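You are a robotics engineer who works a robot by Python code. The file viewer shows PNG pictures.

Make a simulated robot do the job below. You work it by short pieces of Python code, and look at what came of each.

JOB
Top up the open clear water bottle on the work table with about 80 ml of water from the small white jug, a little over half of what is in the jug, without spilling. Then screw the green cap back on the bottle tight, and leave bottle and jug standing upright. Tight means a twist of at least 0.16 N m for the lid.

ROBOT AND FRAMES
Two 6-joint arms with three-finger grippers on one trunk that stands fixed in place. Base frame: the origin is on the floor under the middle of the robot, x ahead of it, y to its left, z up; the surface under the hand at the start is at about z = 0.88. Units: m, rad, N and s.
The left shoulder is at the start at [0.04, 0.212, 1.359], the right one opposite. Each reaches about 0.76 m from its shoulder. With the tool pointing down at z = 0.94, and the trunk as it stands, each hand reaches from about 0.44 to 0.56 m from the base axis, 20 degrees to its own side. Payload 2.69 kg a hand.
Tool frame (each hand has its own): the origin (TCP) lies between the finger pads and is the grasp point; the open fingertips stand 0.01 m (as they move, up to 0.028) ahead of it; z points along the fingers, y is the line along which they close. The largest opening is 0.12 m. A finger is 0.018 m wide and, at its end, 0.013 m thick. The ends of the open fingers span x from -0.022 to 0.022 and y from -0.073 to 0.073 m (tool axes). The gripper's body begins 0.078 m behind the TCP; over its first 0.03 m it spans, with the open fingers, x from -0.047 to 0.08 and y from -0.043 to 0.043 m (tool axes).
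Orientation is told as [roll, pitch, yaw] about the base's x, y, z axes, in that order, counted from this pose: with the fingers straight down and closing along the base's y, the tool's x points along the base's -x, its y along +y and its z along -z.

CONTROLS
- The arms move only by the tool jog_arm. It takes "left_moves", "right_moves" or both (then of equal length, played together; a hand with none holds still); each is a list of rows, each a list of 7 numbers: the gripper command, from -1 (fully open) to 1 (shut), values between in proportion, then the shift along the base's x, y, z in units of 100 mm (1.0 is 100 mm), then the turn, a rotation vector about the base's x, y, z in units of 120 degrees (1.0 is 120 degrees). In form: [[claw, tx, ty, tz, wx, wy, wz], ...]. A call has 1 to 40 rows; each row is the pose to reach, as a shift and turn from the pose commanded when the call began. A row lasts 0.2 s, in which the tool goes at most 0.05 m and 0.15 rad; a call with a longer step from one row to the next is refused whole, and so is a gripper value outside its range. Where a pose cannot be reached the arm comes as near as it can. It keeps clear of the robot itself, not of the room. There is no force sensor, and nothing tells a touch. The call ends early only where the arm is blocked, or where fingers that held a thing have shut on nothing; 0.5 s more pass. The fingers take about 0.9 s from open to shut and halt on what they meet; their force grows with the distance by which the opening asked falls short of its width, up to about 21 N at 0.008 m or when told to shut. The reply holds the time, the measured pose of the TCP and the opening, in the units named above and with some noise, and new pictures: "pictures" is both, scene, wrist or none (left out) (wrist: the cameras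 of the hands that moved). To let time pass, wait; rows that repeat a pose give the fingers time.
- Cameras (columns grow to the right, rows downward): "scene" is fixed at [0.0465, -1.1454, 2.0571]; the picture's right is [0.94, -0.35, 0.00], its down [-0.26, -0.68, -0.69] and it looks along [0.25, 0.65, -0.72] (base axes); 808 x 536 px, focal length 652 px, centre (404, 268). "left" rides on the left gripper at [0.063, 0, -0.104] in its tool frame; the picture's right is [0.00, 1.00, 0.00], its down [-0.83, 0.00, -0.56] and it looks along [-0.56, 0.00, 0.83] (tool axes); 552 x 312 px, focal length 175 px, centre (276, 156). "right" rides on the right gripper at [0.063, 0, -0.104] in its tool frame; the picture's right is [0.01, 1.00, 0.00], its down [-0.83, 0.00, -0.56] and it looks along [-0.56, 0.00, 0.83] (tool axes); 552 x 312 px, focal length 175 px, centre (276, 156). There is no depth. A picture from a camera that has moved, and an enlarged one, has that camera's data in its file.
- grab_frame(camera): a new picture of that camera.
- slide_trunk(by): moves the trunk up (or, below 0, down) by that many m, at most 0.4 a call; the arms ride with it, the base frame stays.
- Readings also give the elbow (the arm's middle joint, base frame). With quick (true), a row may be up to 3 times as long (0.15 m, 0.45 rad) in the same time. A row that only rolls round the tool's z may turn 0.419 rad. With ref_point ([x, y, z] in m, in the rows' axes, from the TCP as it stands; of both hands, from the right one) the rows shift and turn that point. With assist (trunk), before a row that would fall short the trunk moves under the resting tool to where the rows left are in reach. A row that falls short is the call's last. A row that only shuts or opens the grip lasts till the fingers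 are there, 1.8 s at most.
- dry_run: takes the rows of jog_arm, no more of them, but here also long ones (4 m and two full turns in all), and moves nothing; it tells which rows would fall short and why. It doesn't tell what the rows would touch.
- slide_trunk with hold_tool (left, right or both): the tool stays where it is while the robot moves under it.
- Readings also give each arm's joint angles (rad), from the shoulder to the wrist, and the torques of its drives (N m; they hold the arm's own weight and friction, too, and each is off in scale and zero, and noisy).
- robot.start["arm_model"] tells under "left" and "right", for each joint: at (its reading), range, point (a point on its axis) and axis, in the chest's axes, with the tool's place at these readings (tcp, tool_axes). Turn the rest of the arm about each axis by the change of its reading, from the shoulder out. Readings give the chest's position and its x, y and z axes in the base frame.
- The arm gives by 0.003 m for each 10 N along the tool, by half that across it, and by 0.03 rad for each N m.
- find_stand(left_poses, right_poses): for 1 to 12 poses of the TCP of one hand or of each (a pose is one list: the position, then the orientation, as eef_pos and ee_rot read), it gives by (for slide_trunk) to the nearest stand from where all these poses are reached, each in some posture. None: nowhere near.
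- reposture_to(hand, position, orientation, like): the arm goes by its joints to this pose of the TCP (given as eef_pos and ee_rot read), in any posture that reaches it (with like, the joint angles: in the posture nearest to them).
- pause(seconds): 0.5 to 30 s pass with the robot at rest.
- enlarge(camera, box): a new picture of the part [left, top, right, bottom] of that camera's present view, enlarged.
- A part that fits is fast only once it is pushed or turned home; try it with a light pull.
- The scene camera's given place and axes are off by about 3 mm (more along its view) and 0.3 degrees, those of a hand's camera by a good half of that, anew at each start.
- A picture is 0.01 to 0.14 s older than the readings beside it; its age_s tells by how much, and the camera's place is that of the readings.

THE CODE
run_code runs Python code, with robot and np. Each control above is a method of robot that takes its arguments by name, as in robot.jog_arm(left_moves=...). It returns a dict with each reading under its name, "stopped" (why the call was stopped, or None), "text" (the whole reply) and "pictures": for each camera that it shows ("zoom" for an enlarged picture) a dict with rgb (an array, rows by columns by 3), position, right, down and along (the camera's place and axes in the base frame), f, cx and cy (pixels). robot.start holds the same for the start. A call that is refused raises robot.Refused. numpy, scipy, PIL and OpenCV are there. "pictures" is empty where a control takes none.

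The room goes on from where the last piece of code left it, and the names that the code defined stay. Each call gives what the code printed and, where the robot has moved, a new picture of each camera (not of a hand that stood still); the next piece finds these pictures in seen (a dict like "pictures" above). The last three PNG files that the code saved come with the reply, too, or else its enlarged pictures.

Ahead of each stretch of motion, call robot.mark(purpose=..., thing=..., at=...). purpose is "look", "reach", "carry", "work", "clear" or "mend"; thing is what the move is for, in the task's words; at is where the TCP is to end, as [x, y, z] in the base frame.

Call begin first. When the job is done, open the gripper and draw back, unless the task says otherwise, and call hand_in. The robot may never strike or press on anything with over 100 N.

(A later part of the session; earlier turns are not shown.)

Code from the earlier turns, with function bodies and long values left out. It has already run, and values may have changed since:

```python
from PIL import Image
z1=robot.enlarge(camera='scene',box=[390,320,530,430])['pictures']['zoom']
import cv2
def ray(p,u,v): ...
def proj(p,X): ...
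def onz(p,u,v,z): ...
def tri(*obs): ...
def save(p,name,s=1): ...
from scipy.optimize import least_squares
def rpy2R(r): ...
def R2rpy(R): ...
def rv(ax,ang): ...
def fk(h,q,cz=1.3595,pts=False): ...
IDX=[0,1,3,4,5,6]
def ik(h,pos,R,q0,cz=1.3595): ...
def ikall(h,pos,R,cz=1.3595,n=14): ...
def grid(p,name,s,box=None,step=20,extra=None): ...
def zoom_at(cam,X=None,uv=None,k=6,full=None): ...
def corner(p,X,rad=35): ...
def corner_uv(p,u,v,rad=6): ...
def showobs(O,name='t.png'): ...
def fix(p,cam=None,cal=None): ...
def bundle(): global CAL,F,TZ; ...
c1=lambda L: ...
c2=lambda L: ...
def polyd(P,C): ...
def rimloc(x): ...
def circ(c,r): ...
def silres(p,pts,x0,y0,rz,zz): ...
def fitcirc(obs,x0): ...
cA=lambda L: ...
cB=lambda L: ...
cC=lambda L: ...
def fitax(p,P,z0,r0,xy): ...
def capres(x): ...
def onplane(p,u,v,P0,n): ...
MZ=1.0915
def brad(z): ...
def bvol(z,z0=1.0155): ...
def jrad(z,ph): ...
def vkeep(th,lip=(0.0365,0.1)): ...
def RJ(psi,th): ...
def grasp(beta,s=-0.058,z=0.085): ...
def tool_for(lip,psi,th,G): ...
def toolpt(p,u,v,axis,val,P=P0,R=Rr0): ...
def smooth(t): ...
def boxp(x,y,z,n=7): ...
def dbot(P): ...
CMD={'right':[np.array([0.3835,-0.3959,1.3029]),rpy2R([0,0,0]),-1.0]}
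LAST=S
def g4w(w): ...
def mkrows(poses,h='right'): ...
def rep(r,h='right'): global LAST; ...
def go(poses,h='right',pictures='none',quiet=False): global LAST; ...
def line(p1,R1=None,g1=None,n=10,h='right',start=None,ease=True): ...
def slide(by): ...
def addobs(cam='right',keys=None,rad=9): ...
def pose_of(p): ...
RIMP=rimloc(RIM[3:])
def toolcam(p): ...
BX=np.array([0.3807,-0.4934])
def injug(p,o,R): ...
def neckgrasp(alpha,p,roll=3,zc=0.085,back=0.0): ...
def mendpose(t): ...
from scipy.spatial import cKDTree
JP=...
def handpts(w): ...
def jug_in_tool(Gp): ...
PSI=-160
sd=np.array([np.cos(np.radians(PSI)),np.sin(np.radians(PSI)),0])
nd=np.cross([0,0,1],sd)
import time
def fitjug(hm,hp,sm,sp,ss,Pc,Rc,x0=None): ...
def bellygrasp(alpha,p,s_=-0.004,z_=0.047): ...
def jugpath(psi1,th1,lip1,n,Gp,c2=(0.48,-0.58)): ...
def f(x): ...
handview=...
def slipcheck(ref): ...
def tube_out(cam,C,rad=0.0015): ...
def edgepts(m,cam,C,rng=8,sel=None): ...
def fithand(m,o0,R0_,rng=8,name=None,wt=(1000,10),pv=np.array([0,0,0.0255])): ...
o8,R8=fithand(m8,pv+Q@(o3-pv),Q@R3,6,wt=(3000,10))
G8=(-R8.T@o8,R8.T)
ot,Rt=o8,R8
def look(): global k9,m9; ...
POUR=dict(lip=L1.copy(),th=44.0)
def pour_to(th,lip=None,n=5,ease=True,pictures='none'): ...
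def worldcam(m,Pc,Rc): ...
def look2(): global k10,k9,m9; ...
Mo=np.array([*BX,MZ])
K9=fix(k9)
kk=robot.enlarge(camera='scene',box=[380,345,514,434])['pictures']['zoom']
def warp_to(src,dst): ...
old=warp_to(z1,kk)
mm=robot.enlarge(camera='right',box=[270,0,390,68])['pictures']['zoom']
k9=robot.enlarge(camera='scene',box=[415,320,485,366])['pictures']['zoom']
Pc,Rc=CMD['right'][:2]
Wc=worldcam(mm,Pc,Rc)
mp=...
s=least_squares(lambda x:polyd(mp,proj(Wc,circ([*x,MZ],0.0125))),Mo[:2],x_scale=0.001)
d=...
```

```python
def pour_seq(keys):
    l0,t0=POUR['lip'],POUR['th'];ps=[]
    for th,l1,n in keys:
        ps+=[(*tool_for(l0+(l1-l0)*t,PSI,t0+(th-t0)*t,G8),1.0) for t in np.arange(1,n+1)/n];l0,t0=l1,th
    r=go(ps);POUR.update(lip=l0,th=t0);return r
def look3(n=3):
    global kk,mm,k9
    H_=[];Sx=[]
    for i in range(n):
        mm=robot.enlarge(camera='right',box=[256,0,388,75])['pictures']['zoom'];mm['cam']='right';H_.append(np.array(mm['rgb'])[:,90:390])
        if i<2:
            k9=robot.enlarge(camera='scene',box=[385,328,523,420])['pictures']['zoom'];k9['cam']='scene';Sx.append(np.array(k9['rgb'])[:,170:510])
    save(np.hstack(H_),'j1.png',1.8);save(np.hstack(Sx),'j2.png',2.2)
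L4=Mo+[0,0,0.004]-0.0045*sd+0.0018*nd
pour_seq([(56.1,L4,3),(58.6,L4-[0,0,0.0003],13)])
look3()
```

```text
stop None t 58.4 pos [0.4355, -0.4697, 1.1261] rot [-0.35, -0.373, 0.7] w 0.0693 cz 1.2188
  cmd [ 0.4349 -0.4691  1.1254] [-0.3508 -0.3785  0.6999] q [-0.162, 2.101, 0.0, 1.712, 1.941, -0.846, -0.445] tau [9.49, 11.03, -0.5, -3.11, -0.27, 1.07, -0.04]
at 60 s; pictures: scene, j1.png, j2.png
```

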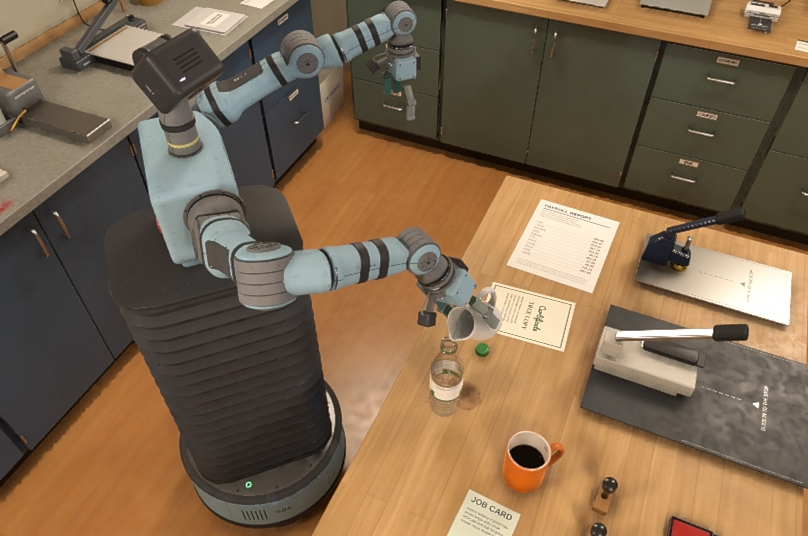

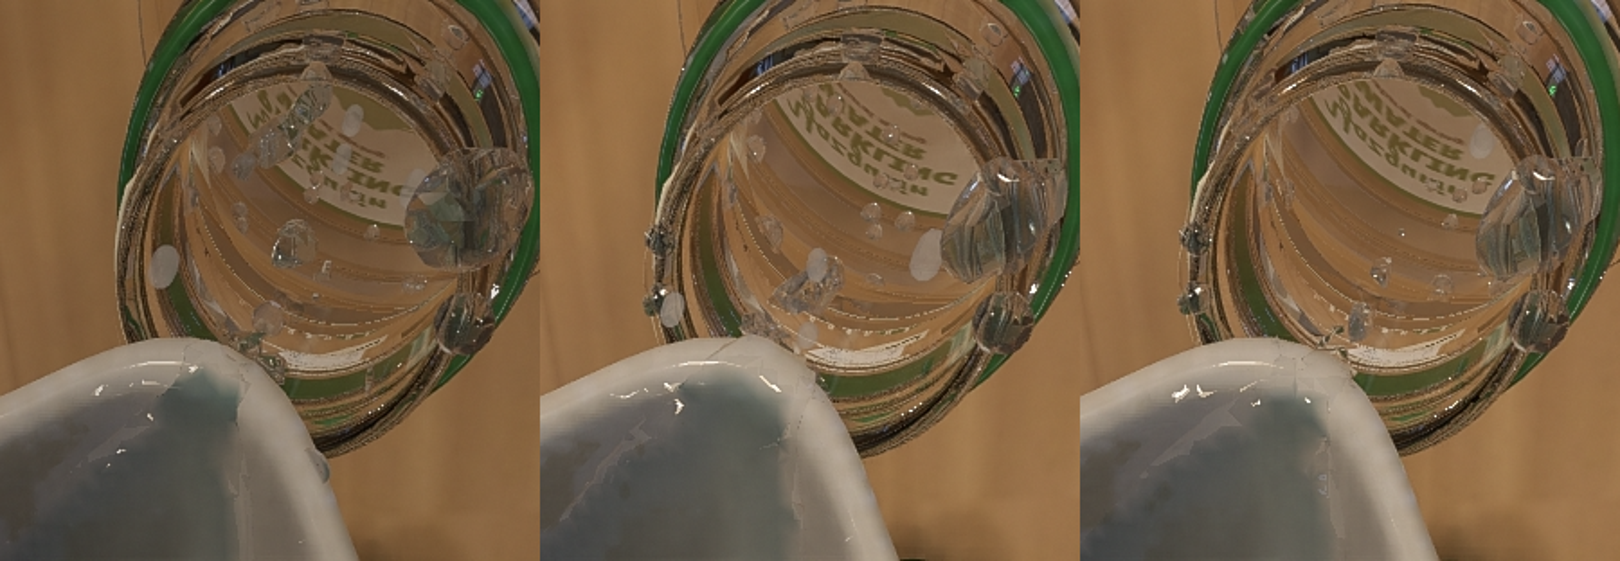

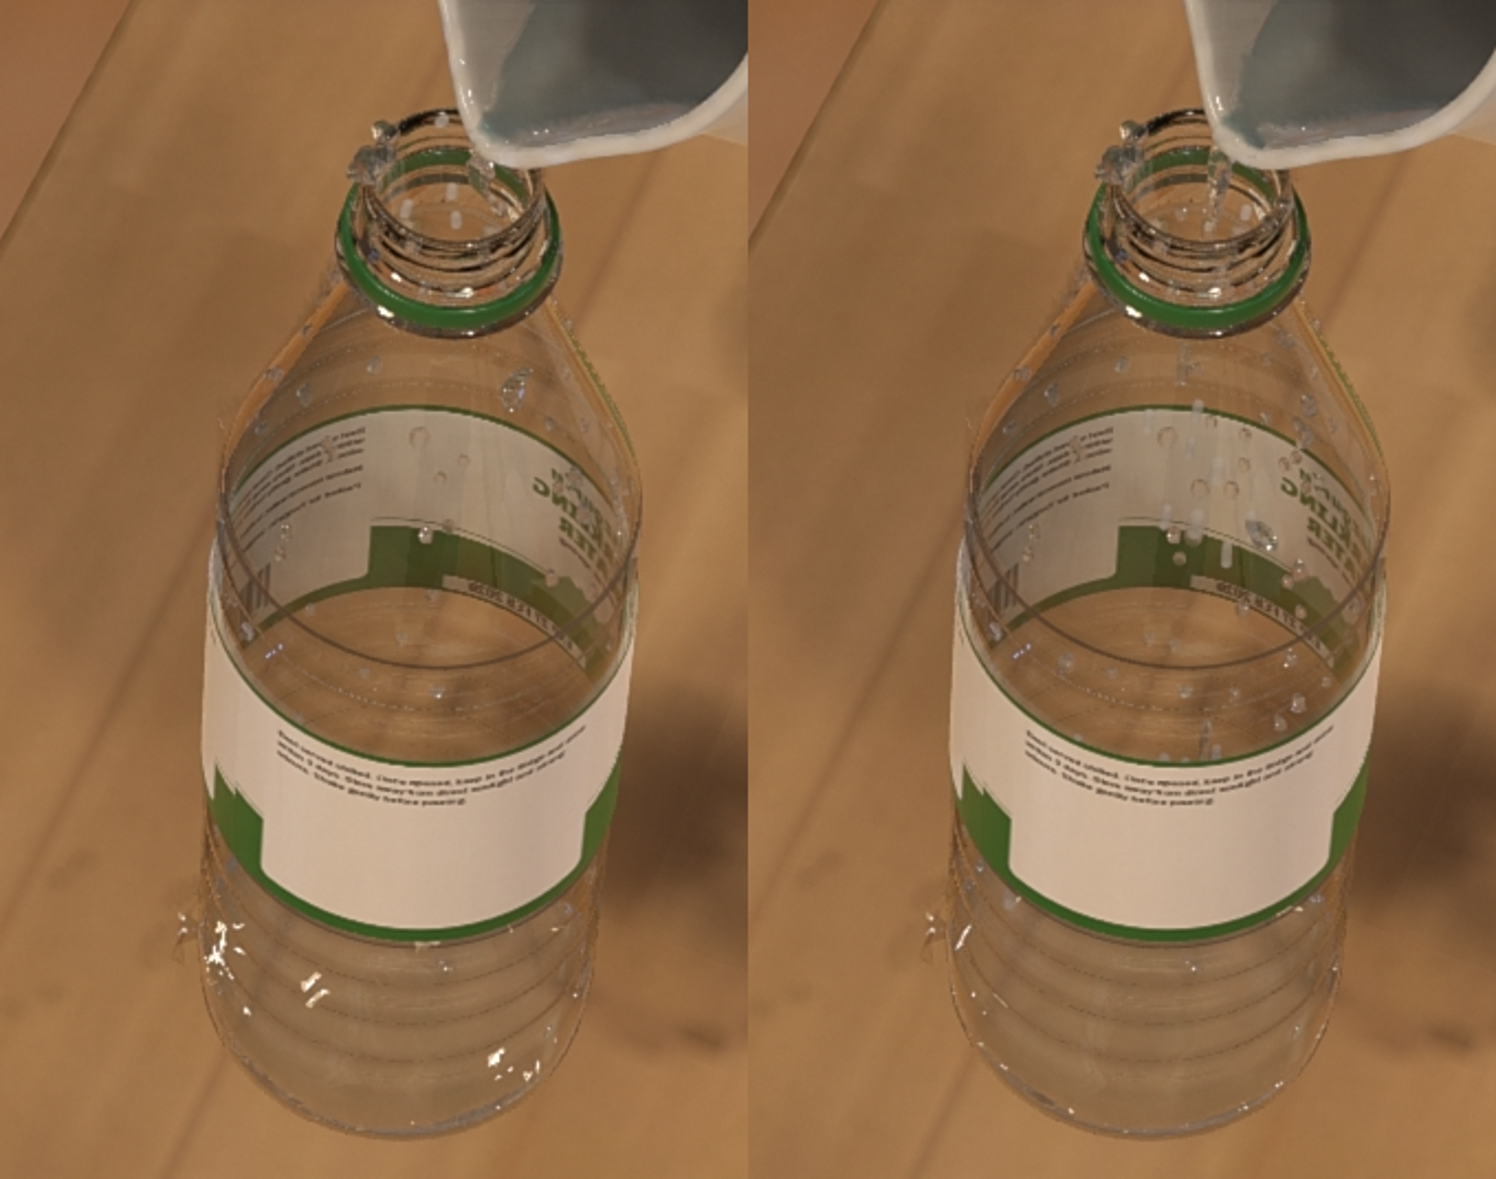

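```python
L5=Mo+[0,0,0.0031]-0.0043*sd+0.0009*nd
pour_seq([(59.4,L5,3),(64.5,L5-[0,0,0.0006],20)])
look3()
```

```text
stop None t 67.9 pos [0.4305, -0.4702, 1.129] rot [-0.391, -0.471, 0.72] w 0.0693 cz 1.2197
  cmd [ 0.4312 -0.4695  1.1296] [-0.3906 -0.4749  0.7164] q [0.03, 1.892, 0.0, 1.789, 1.733, -0.946, -0.363] tau [8.66, 12.03, -0.43, -2.1, -0.12, 1.28, -0.06]
at 70 s; pictures: scene, right, j1.png, j2.png
```

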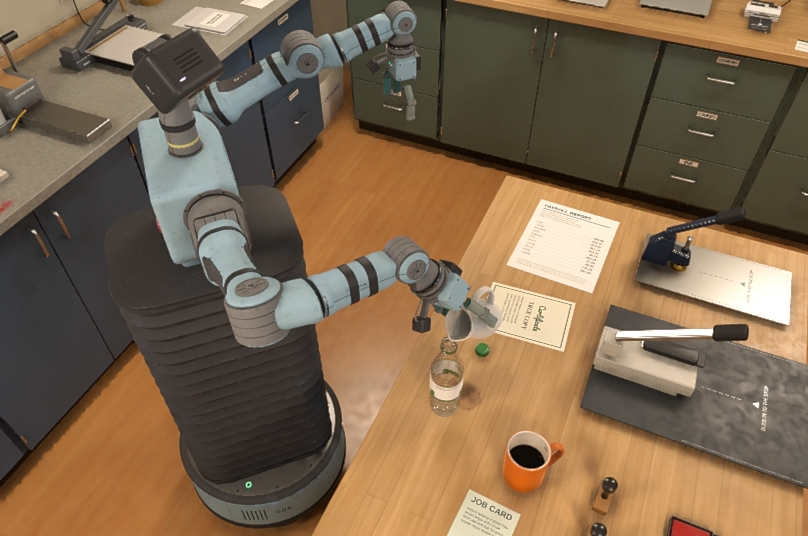

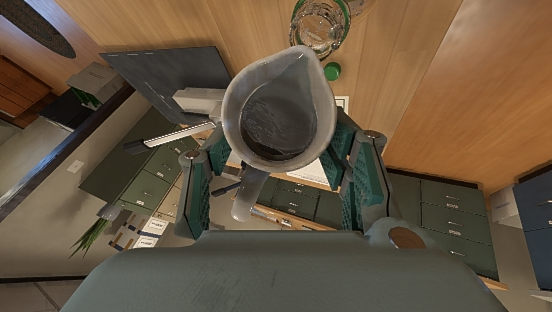

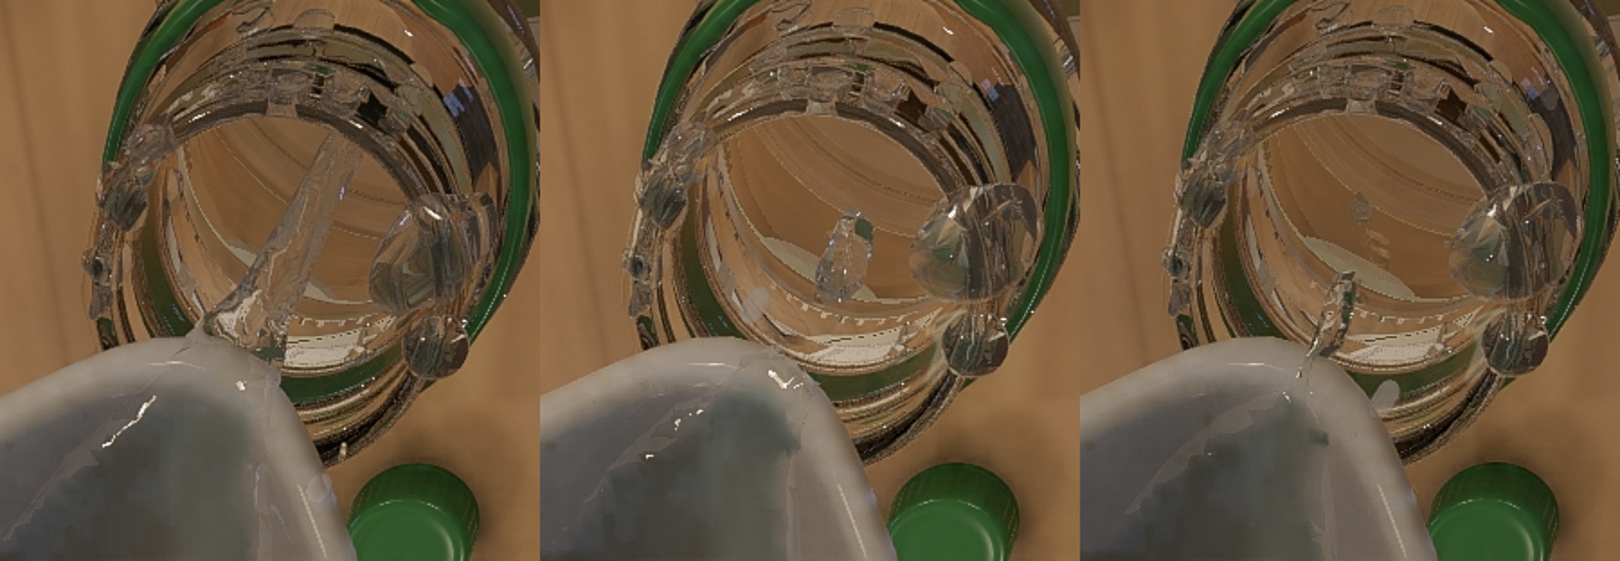

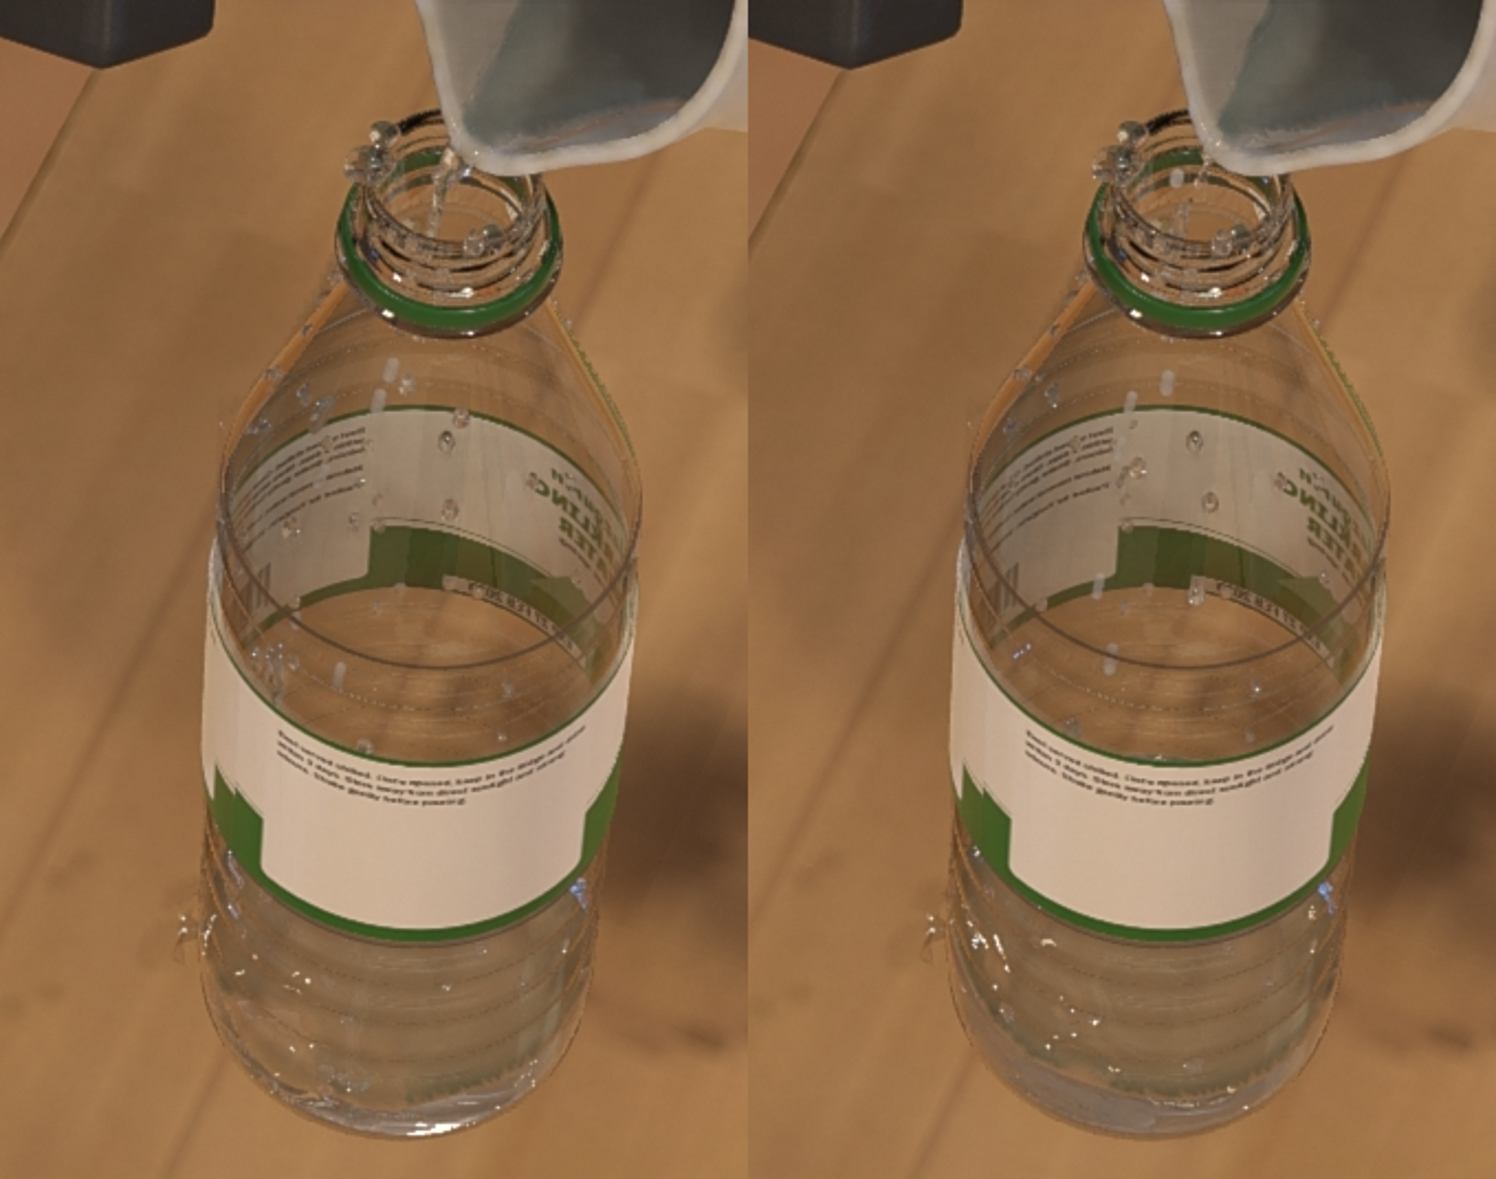

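```python
def level_view(n=4,name='j1.png'):
    global kk
    acc=[]
    for i in range(n):
        kk=robot.enlarge(camera='scene',box=[412,385,478,429])['pictures']['zoom'];acc.append(np.array(kk['rgb']).astype(float))
    kk['cam']='scene';kk['rgb']=np.mean(acc,0).astype(np.uint8)
    ex=[(circ([*BX,0.879+h_],0.0322)[[10,11,12,40,41,42,43,44,72,73,74]],(255,0,0) if i%2==0 else (0,0,255)) for i,h_ in enumerate(np.arange(0,0.041,0.005))]
    grid(fix(kk),name,2.4,[170,20,630,420],0,ex)
    K=fix(kk);ph=np.radians(np.linspace(-117-75,-117+75,600));hh=np.linspace(0.06,-0.005,650)
    PP,HH=np.meshgrid(ph,hh);X=np.stack([BX[0]+0.0322*np.cos(PP),BX[1]+0.0322*np.sin(PP),0.879+HH],-1)
    uv=proj(K,X.reshape(-1,3)).reshape(650,600,2).astype(np.float32)-0.5
    im=cv2.remap(kk['rgb'],uv[...,0],uv[...,1],cv2.INTER_CUBIC)
    K0=fix(z1,'scene');uv=proj(K0,X.reshape(-1,3)).reshape(650,600,2).astype(np.float32)-0.5
    im0=cv2.remap(np.array(z1['rgb']).astype(np.uint8),uv[...,0],uv[...,1],cv2.INTER_CUBIC)
    im=np.hstack([im0,im]).astype(float);im=np.clip((im-im.mean((0,1)))*3+128,0,255).astype(np.uint8)
    for h_ in range(0,61,5): cv2.putText(im,'-%d'%h_,(590,int((60-h_)*10)+4),0,0.4,(255,255,0),1)
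    save(im,'j2.png')
level_view()
m9=handview('j3.png',box=[126,10,436,185]);o9,R9=fithand(m9,o8,R8,5,wt=(3000,5))
```

```text
fit shift mm [-0.01  0.14 -0.11] rot deg [-0.37 -0.22 -0.06] med 0.25 120
at 75 s; pictures: j1.png, j2.png, j3.png
```

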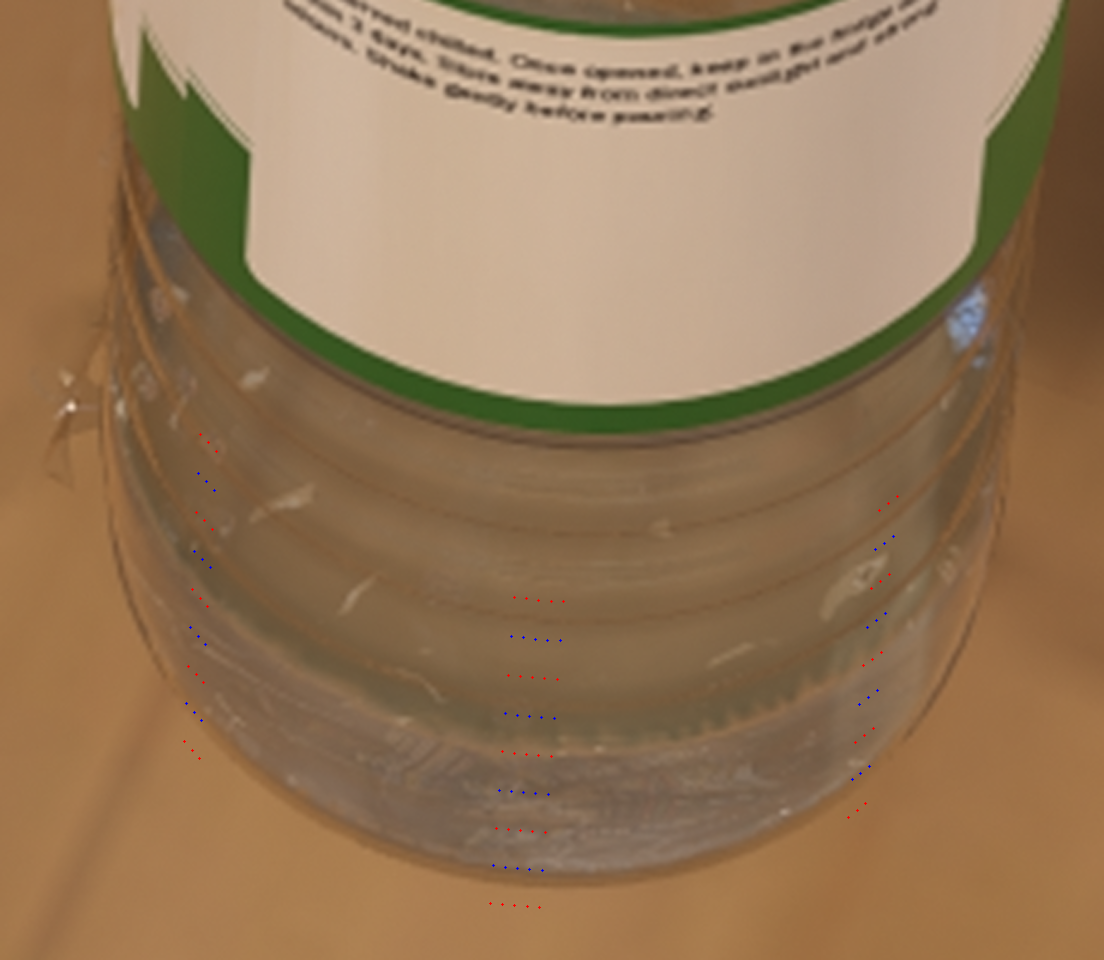

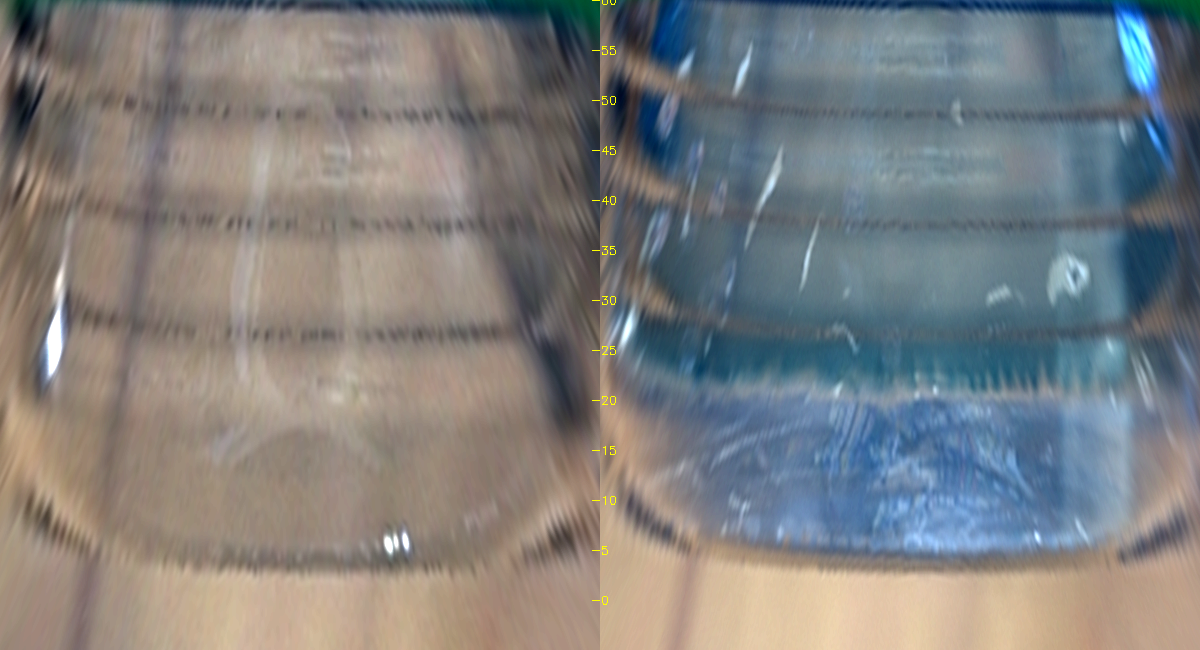

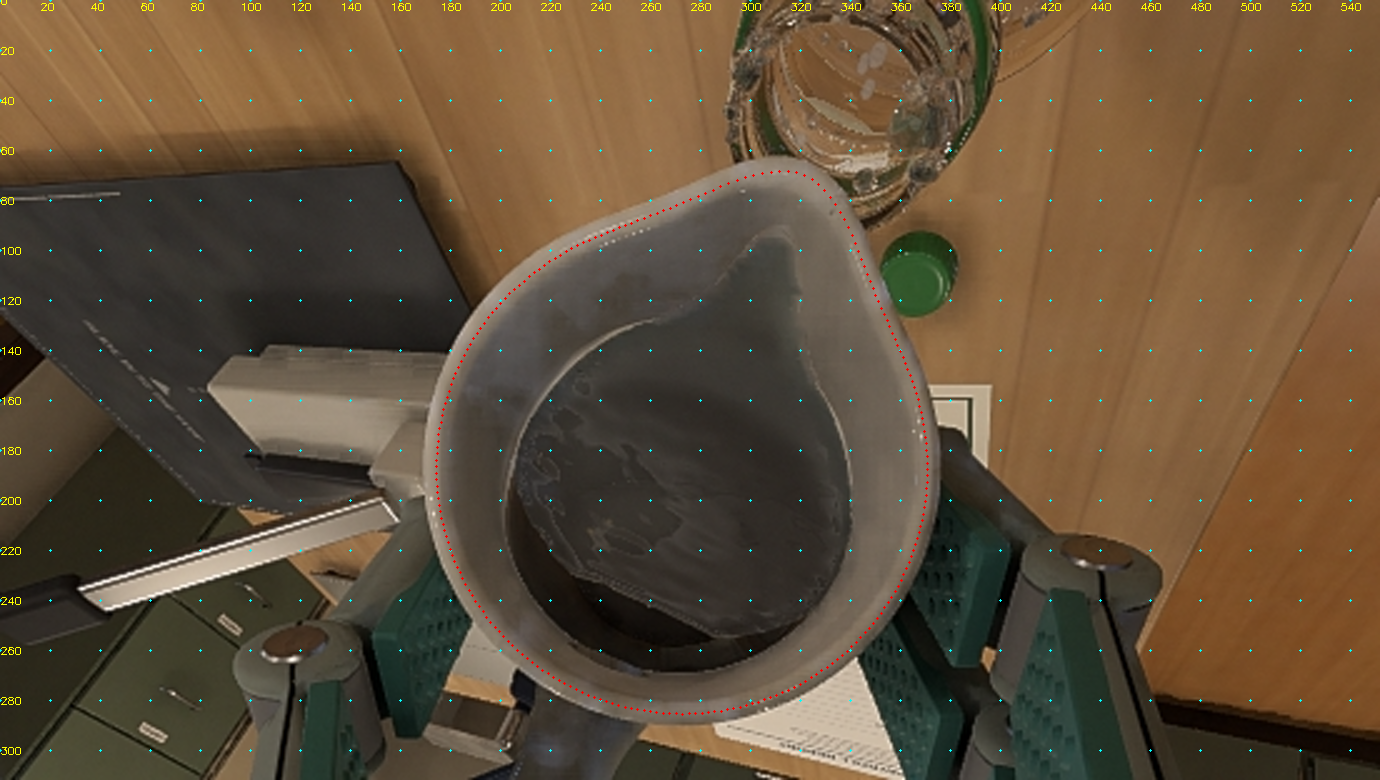

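```python
def lipat(psi,h_,n_,v_):
    s_=np.array([np.cos(np.radians(psi)),np.sin(np.radians(psi)),0]);return Mo+h_*s_+n_*np.cross([0,0,1],s_)+[0,0,v_]
for dpsi in (0,-10,-20,-28):
    ps=[(*tool_for(lipat(PSI+dpsi*t,-0.0045,0.0005,0.0025),PSI+dpsi*t,64.5+5.2*t,G8),1.0) for t in np.arange(1,19)/18]
    q=np.array(LAST['right_joint angles']);o=[]
    for p,R,_ in ps[5::6]:
        q,e=ik('right',p,R,q,1.2192);o.append((q[IDX].round(2).tolist(),round(float(e),4)))
    print(dpsi,o,robot.dry_run(right_moves=mkrows(ps))['text'][:150])
```

```text
0 [([0.08, 1.83, 1.8, 1.68, -0.98, -0.35], 0.0), ([0.2, 1.71, 1.82, 1.59, -1.09, -0.34], 0.0), ([0.33, 1.57, 1.82, 1.5, -1.23, -0.35], 0.0028)] every row is in reach
-10 [([0.06, 1.86, 1.81, 1.65, -0.96, -0.26], 0.0), ([0.11, 1.8, 1.84, 1.55, -1.01, -0.16], 0.0), ([0.18, 1.72, 1.87, 1.45, -1.08, -0.07], 0.0)] every row is in reach
-20 [([0.03, 1.89, 1.82, 1.63, -0.94, -0.17], 0.0), ([0.04, 1.88, 1.86, 1.51, -0.95, 0.02], 0.0), ([0.03, 1.89, 1.9, 1.41, -0.97, 0.21], 0.0)] every row is in reach
-28 [([0.01, 1.91, 1.83, 1.61, -0.92, -0.1], 0.0), ([-0.01, 1.94, 1.87, 1.48, -0.93, 0.16], 0.0), ([-0.06, 2.0, 1.9, 1.38, -0.93, 0.43], 0.0)] every row is in reach
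at 79 s; pictures: scene
```

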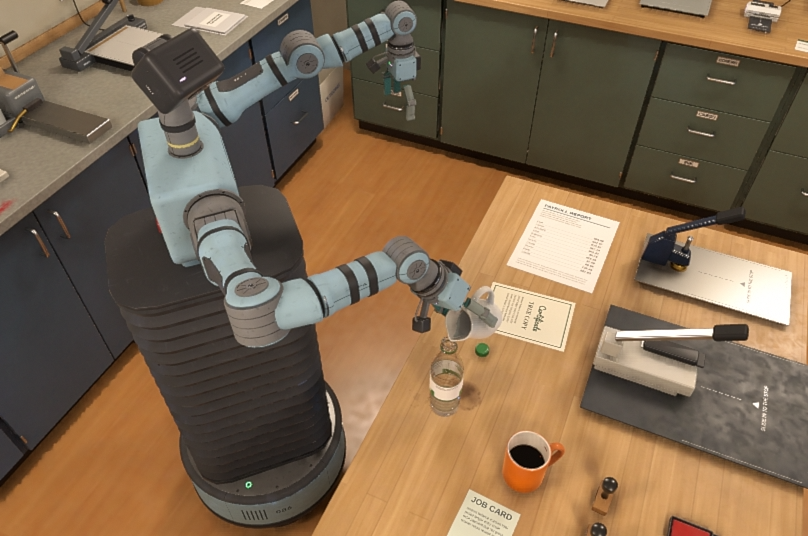

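```python
ps=[(*tool_for(lipat(PSI-12*t,-0.0043-0.0004*min(1,4*t),0.0009-0.0004*min(1,4*t),0.0025),PSI-12*t,64.5+4.7*t,G8),1.0) for t in np.arange(1,17)/16]
r=go(ps);PSI=-172;POUR.update(lip=lipat(PSI,-0.0047,0.0005,0.0025),th=69.2)
look3()
import shutil;shutil.copy('j1.png','j3.png');shutil.copy('j2.png','j4.png')
time.sleep(2.0)
level_view()
save(np.array(Image.open('j3.png')),'j3.png')
```

```text
stop None t 83.1 pos [0.4324, -0.4793, 1.136] rot [-0.421, -0.554, 0.523] w 0.0693 cz 1.2197
  cmd [ 0.4324 -0.4805  1.1337] [-0.4251 -0.5513  0.5239] q [0.143, 1.773, 0.0, 1.88, 1.457, -1.047, -0.017] tau [8.0, 11.68, -0.41, -1.31, -0.71, 1.15, -0.03]
at 88 s; pictures: scene, right, j1.png, j2.png, j3.png
```

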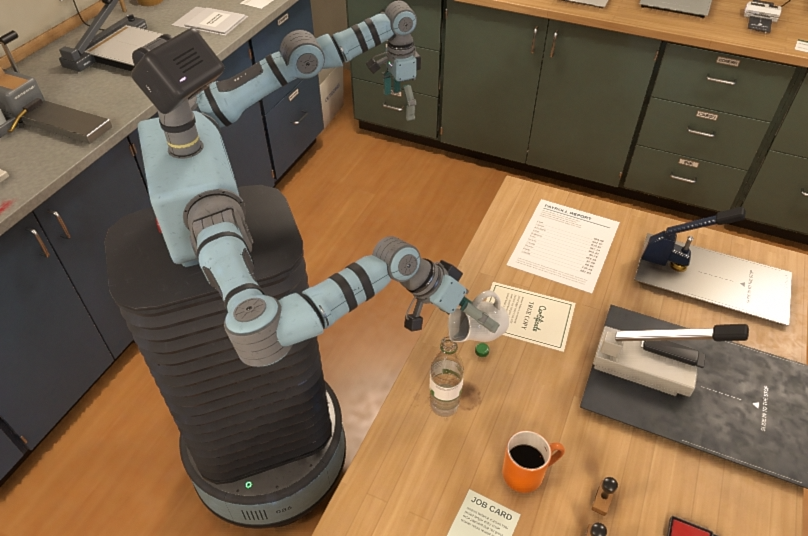

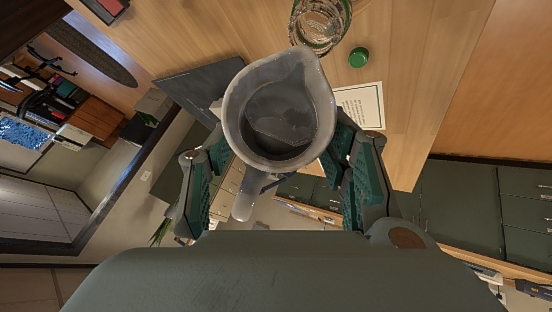

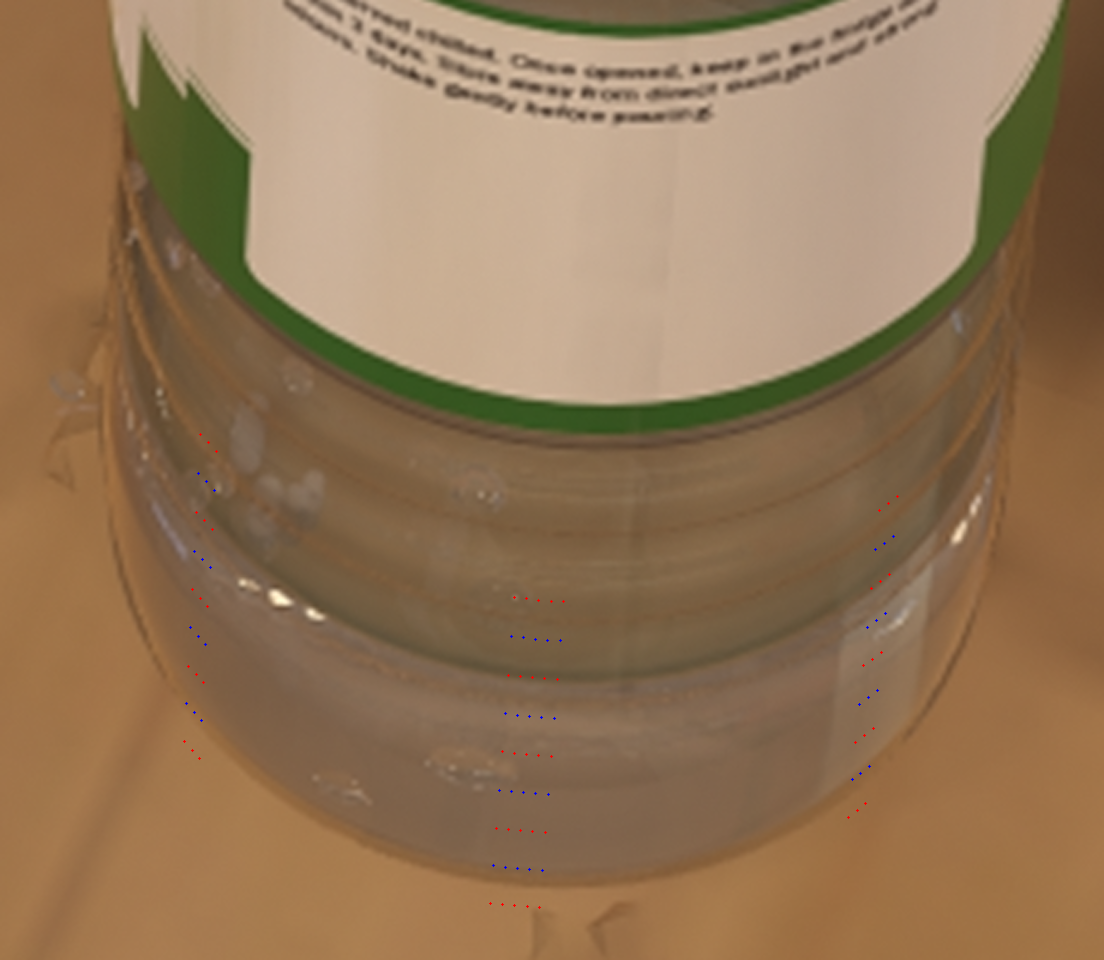

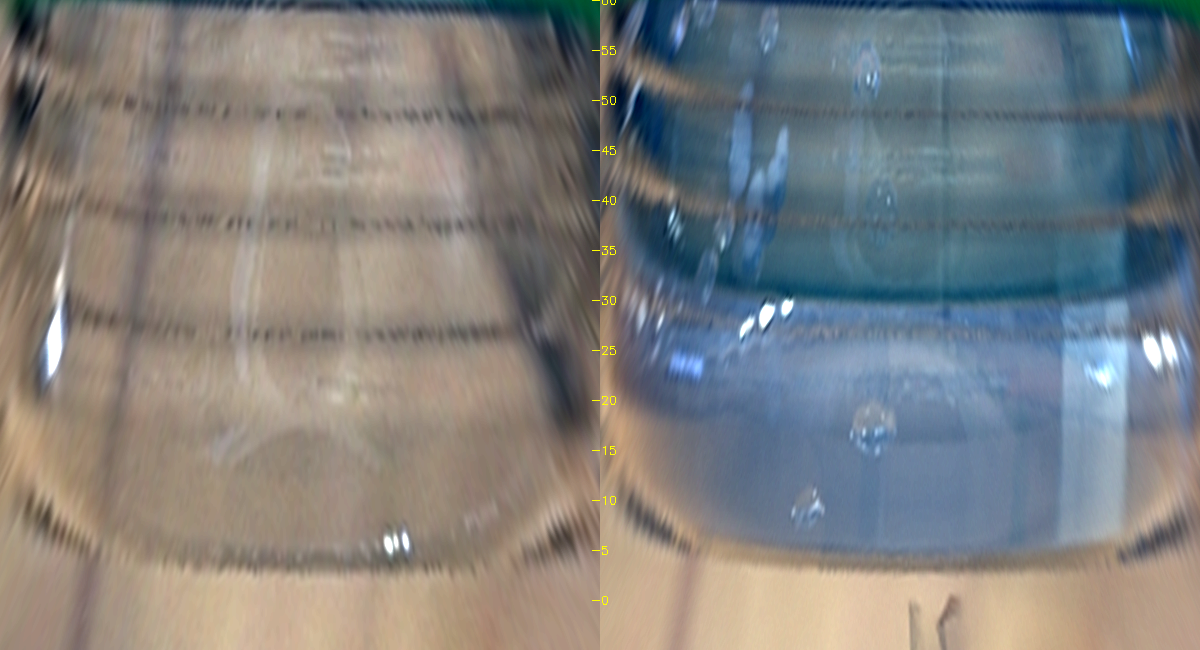

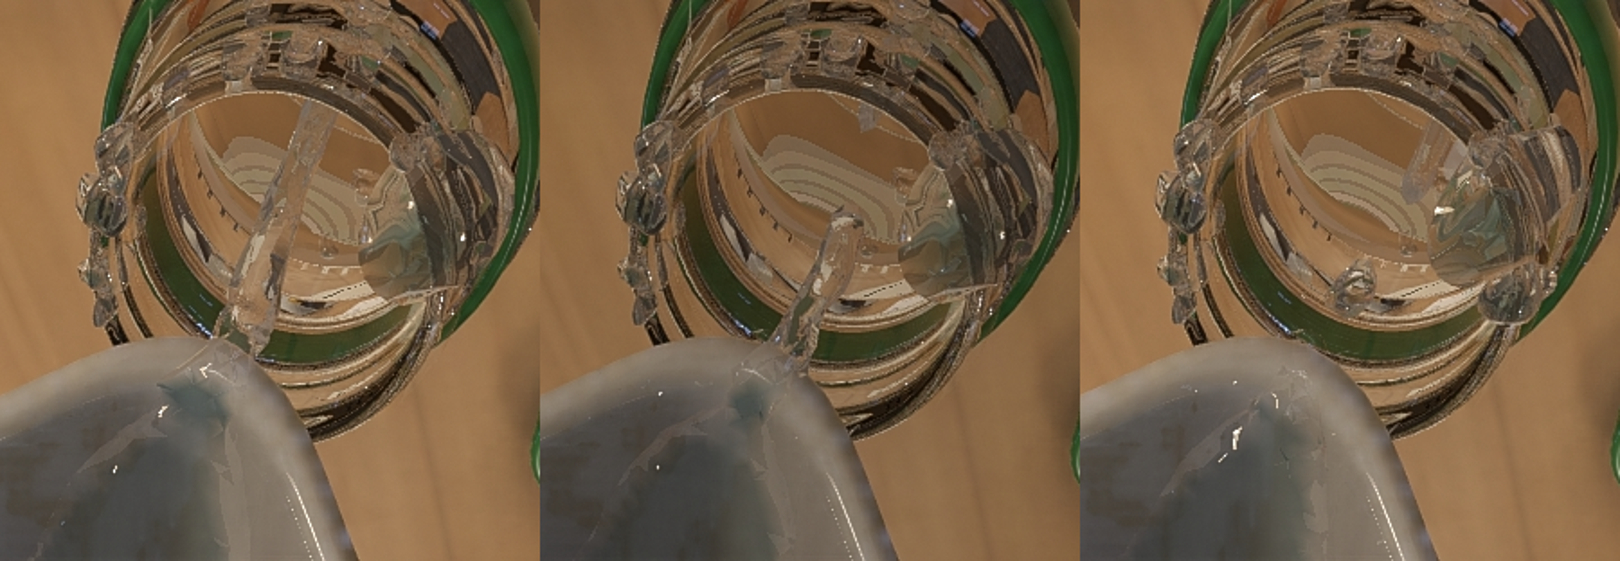

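```python
JC=np.array([0.299,-0.657,0.879]);PSI2=-113;JY=np.radians(PSI2);RJ0=RJ(PSI2,0);JT=cKDTree(JP@RJ0.T+JC)
ths=[68,66,63,59,55,51,47.5,44.5];vs=[0.003,0.004,0.006,0.009,0.013,0.018,0.024,0.030]
ps=[(*tool_for(lipat(PSI,-0.0045,0.0005+0.0075*max(0,(i-4)/3)**2,v_),PSI+8*max(0,(i-2)/5),th,G8),1.0) for i,(th,v_) in enumerate(zip(ths,vs))]
pth=jugpath(PSI+8,44,lipat(PSI,-0.005,0.008,0.031),22,G8)
ps+=[(p,R,1.0) for p,R,_,_ in pth[::-1][2:]]+[(JC+RJ0@G8[0],RJ0@G8[1],1.0)]
c1_=[round(float(dbot(handpts(0.07)@R.T+p)),3) for p,R,_ in ps];c2_=[round(float(dbot((JP@R8.T+o8)@R.T+p)),3) for p,R,_ in ps]
tx=robot.dry_run(right_moves=mkrows(ps))['text'];print(len(ps),c1_,c2_,tx)
if 'every row' in tx and min(c1_)>0.011 and min(c2_[3:])>0.006:
    robot.mark(purpose='carry',thing='small white jug',at=ps[-1][0].tolist())
    r=go(ps)
    m9=handview()
    k6=zoom_at('scene',X=JC+[0,0.01,0.07],k=5);grid(fix(k6),'j2.png',1.5,None,0,[(RIMP@RJ0.T+JC,(255,0,0)),(circ(JC,0.0274),(0,255,0))])
```

```text
29 [0.035, 0.035, 0.036, 0.036, 0.036, 0.035, 0.034, 0.031, 0.029, 0.026, 0.021, 0.018, 0.02, 0.028, 0.032, 0.036, 0.048, 0.066, 0.083, 0.083, 0.076, 0.067, 0.053, 0.038, 0.025, 0.017, 0.017, 0.019, 0.021] [0.002, 0.003, 0.006, 0.009, 0.012, 0.016, 0.021, 0.022, 0.025, 0.027, 0.029, 0.033, 0.036, 0.04, 0.045, 0.05, 0.057, 0.062, 0.066, 0.072, 0.069, 0.067, 0.066, 0.07, 0.073, 0.075, 0.076, 0.076, 0.077] every row is in reach
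stop None t 93.9 pos [0.2992, -0.6393, 0.95] rot [0.003, 0.586, 1.561] w 0.0692 cz 1.2176
  cmd [ 0.2993 -0.6405  0.9475] [0.0087 0.5851 1.5625] q [-0.532, 1.763, 0.0, 1.611, 1.093, -1.159, -1.211] tau [5.3, 8.92, -0.53, -0.67, 0.08, -0.51, -0.12]
at 94 s; pictures: scene, right, j1.png, j2.png
```

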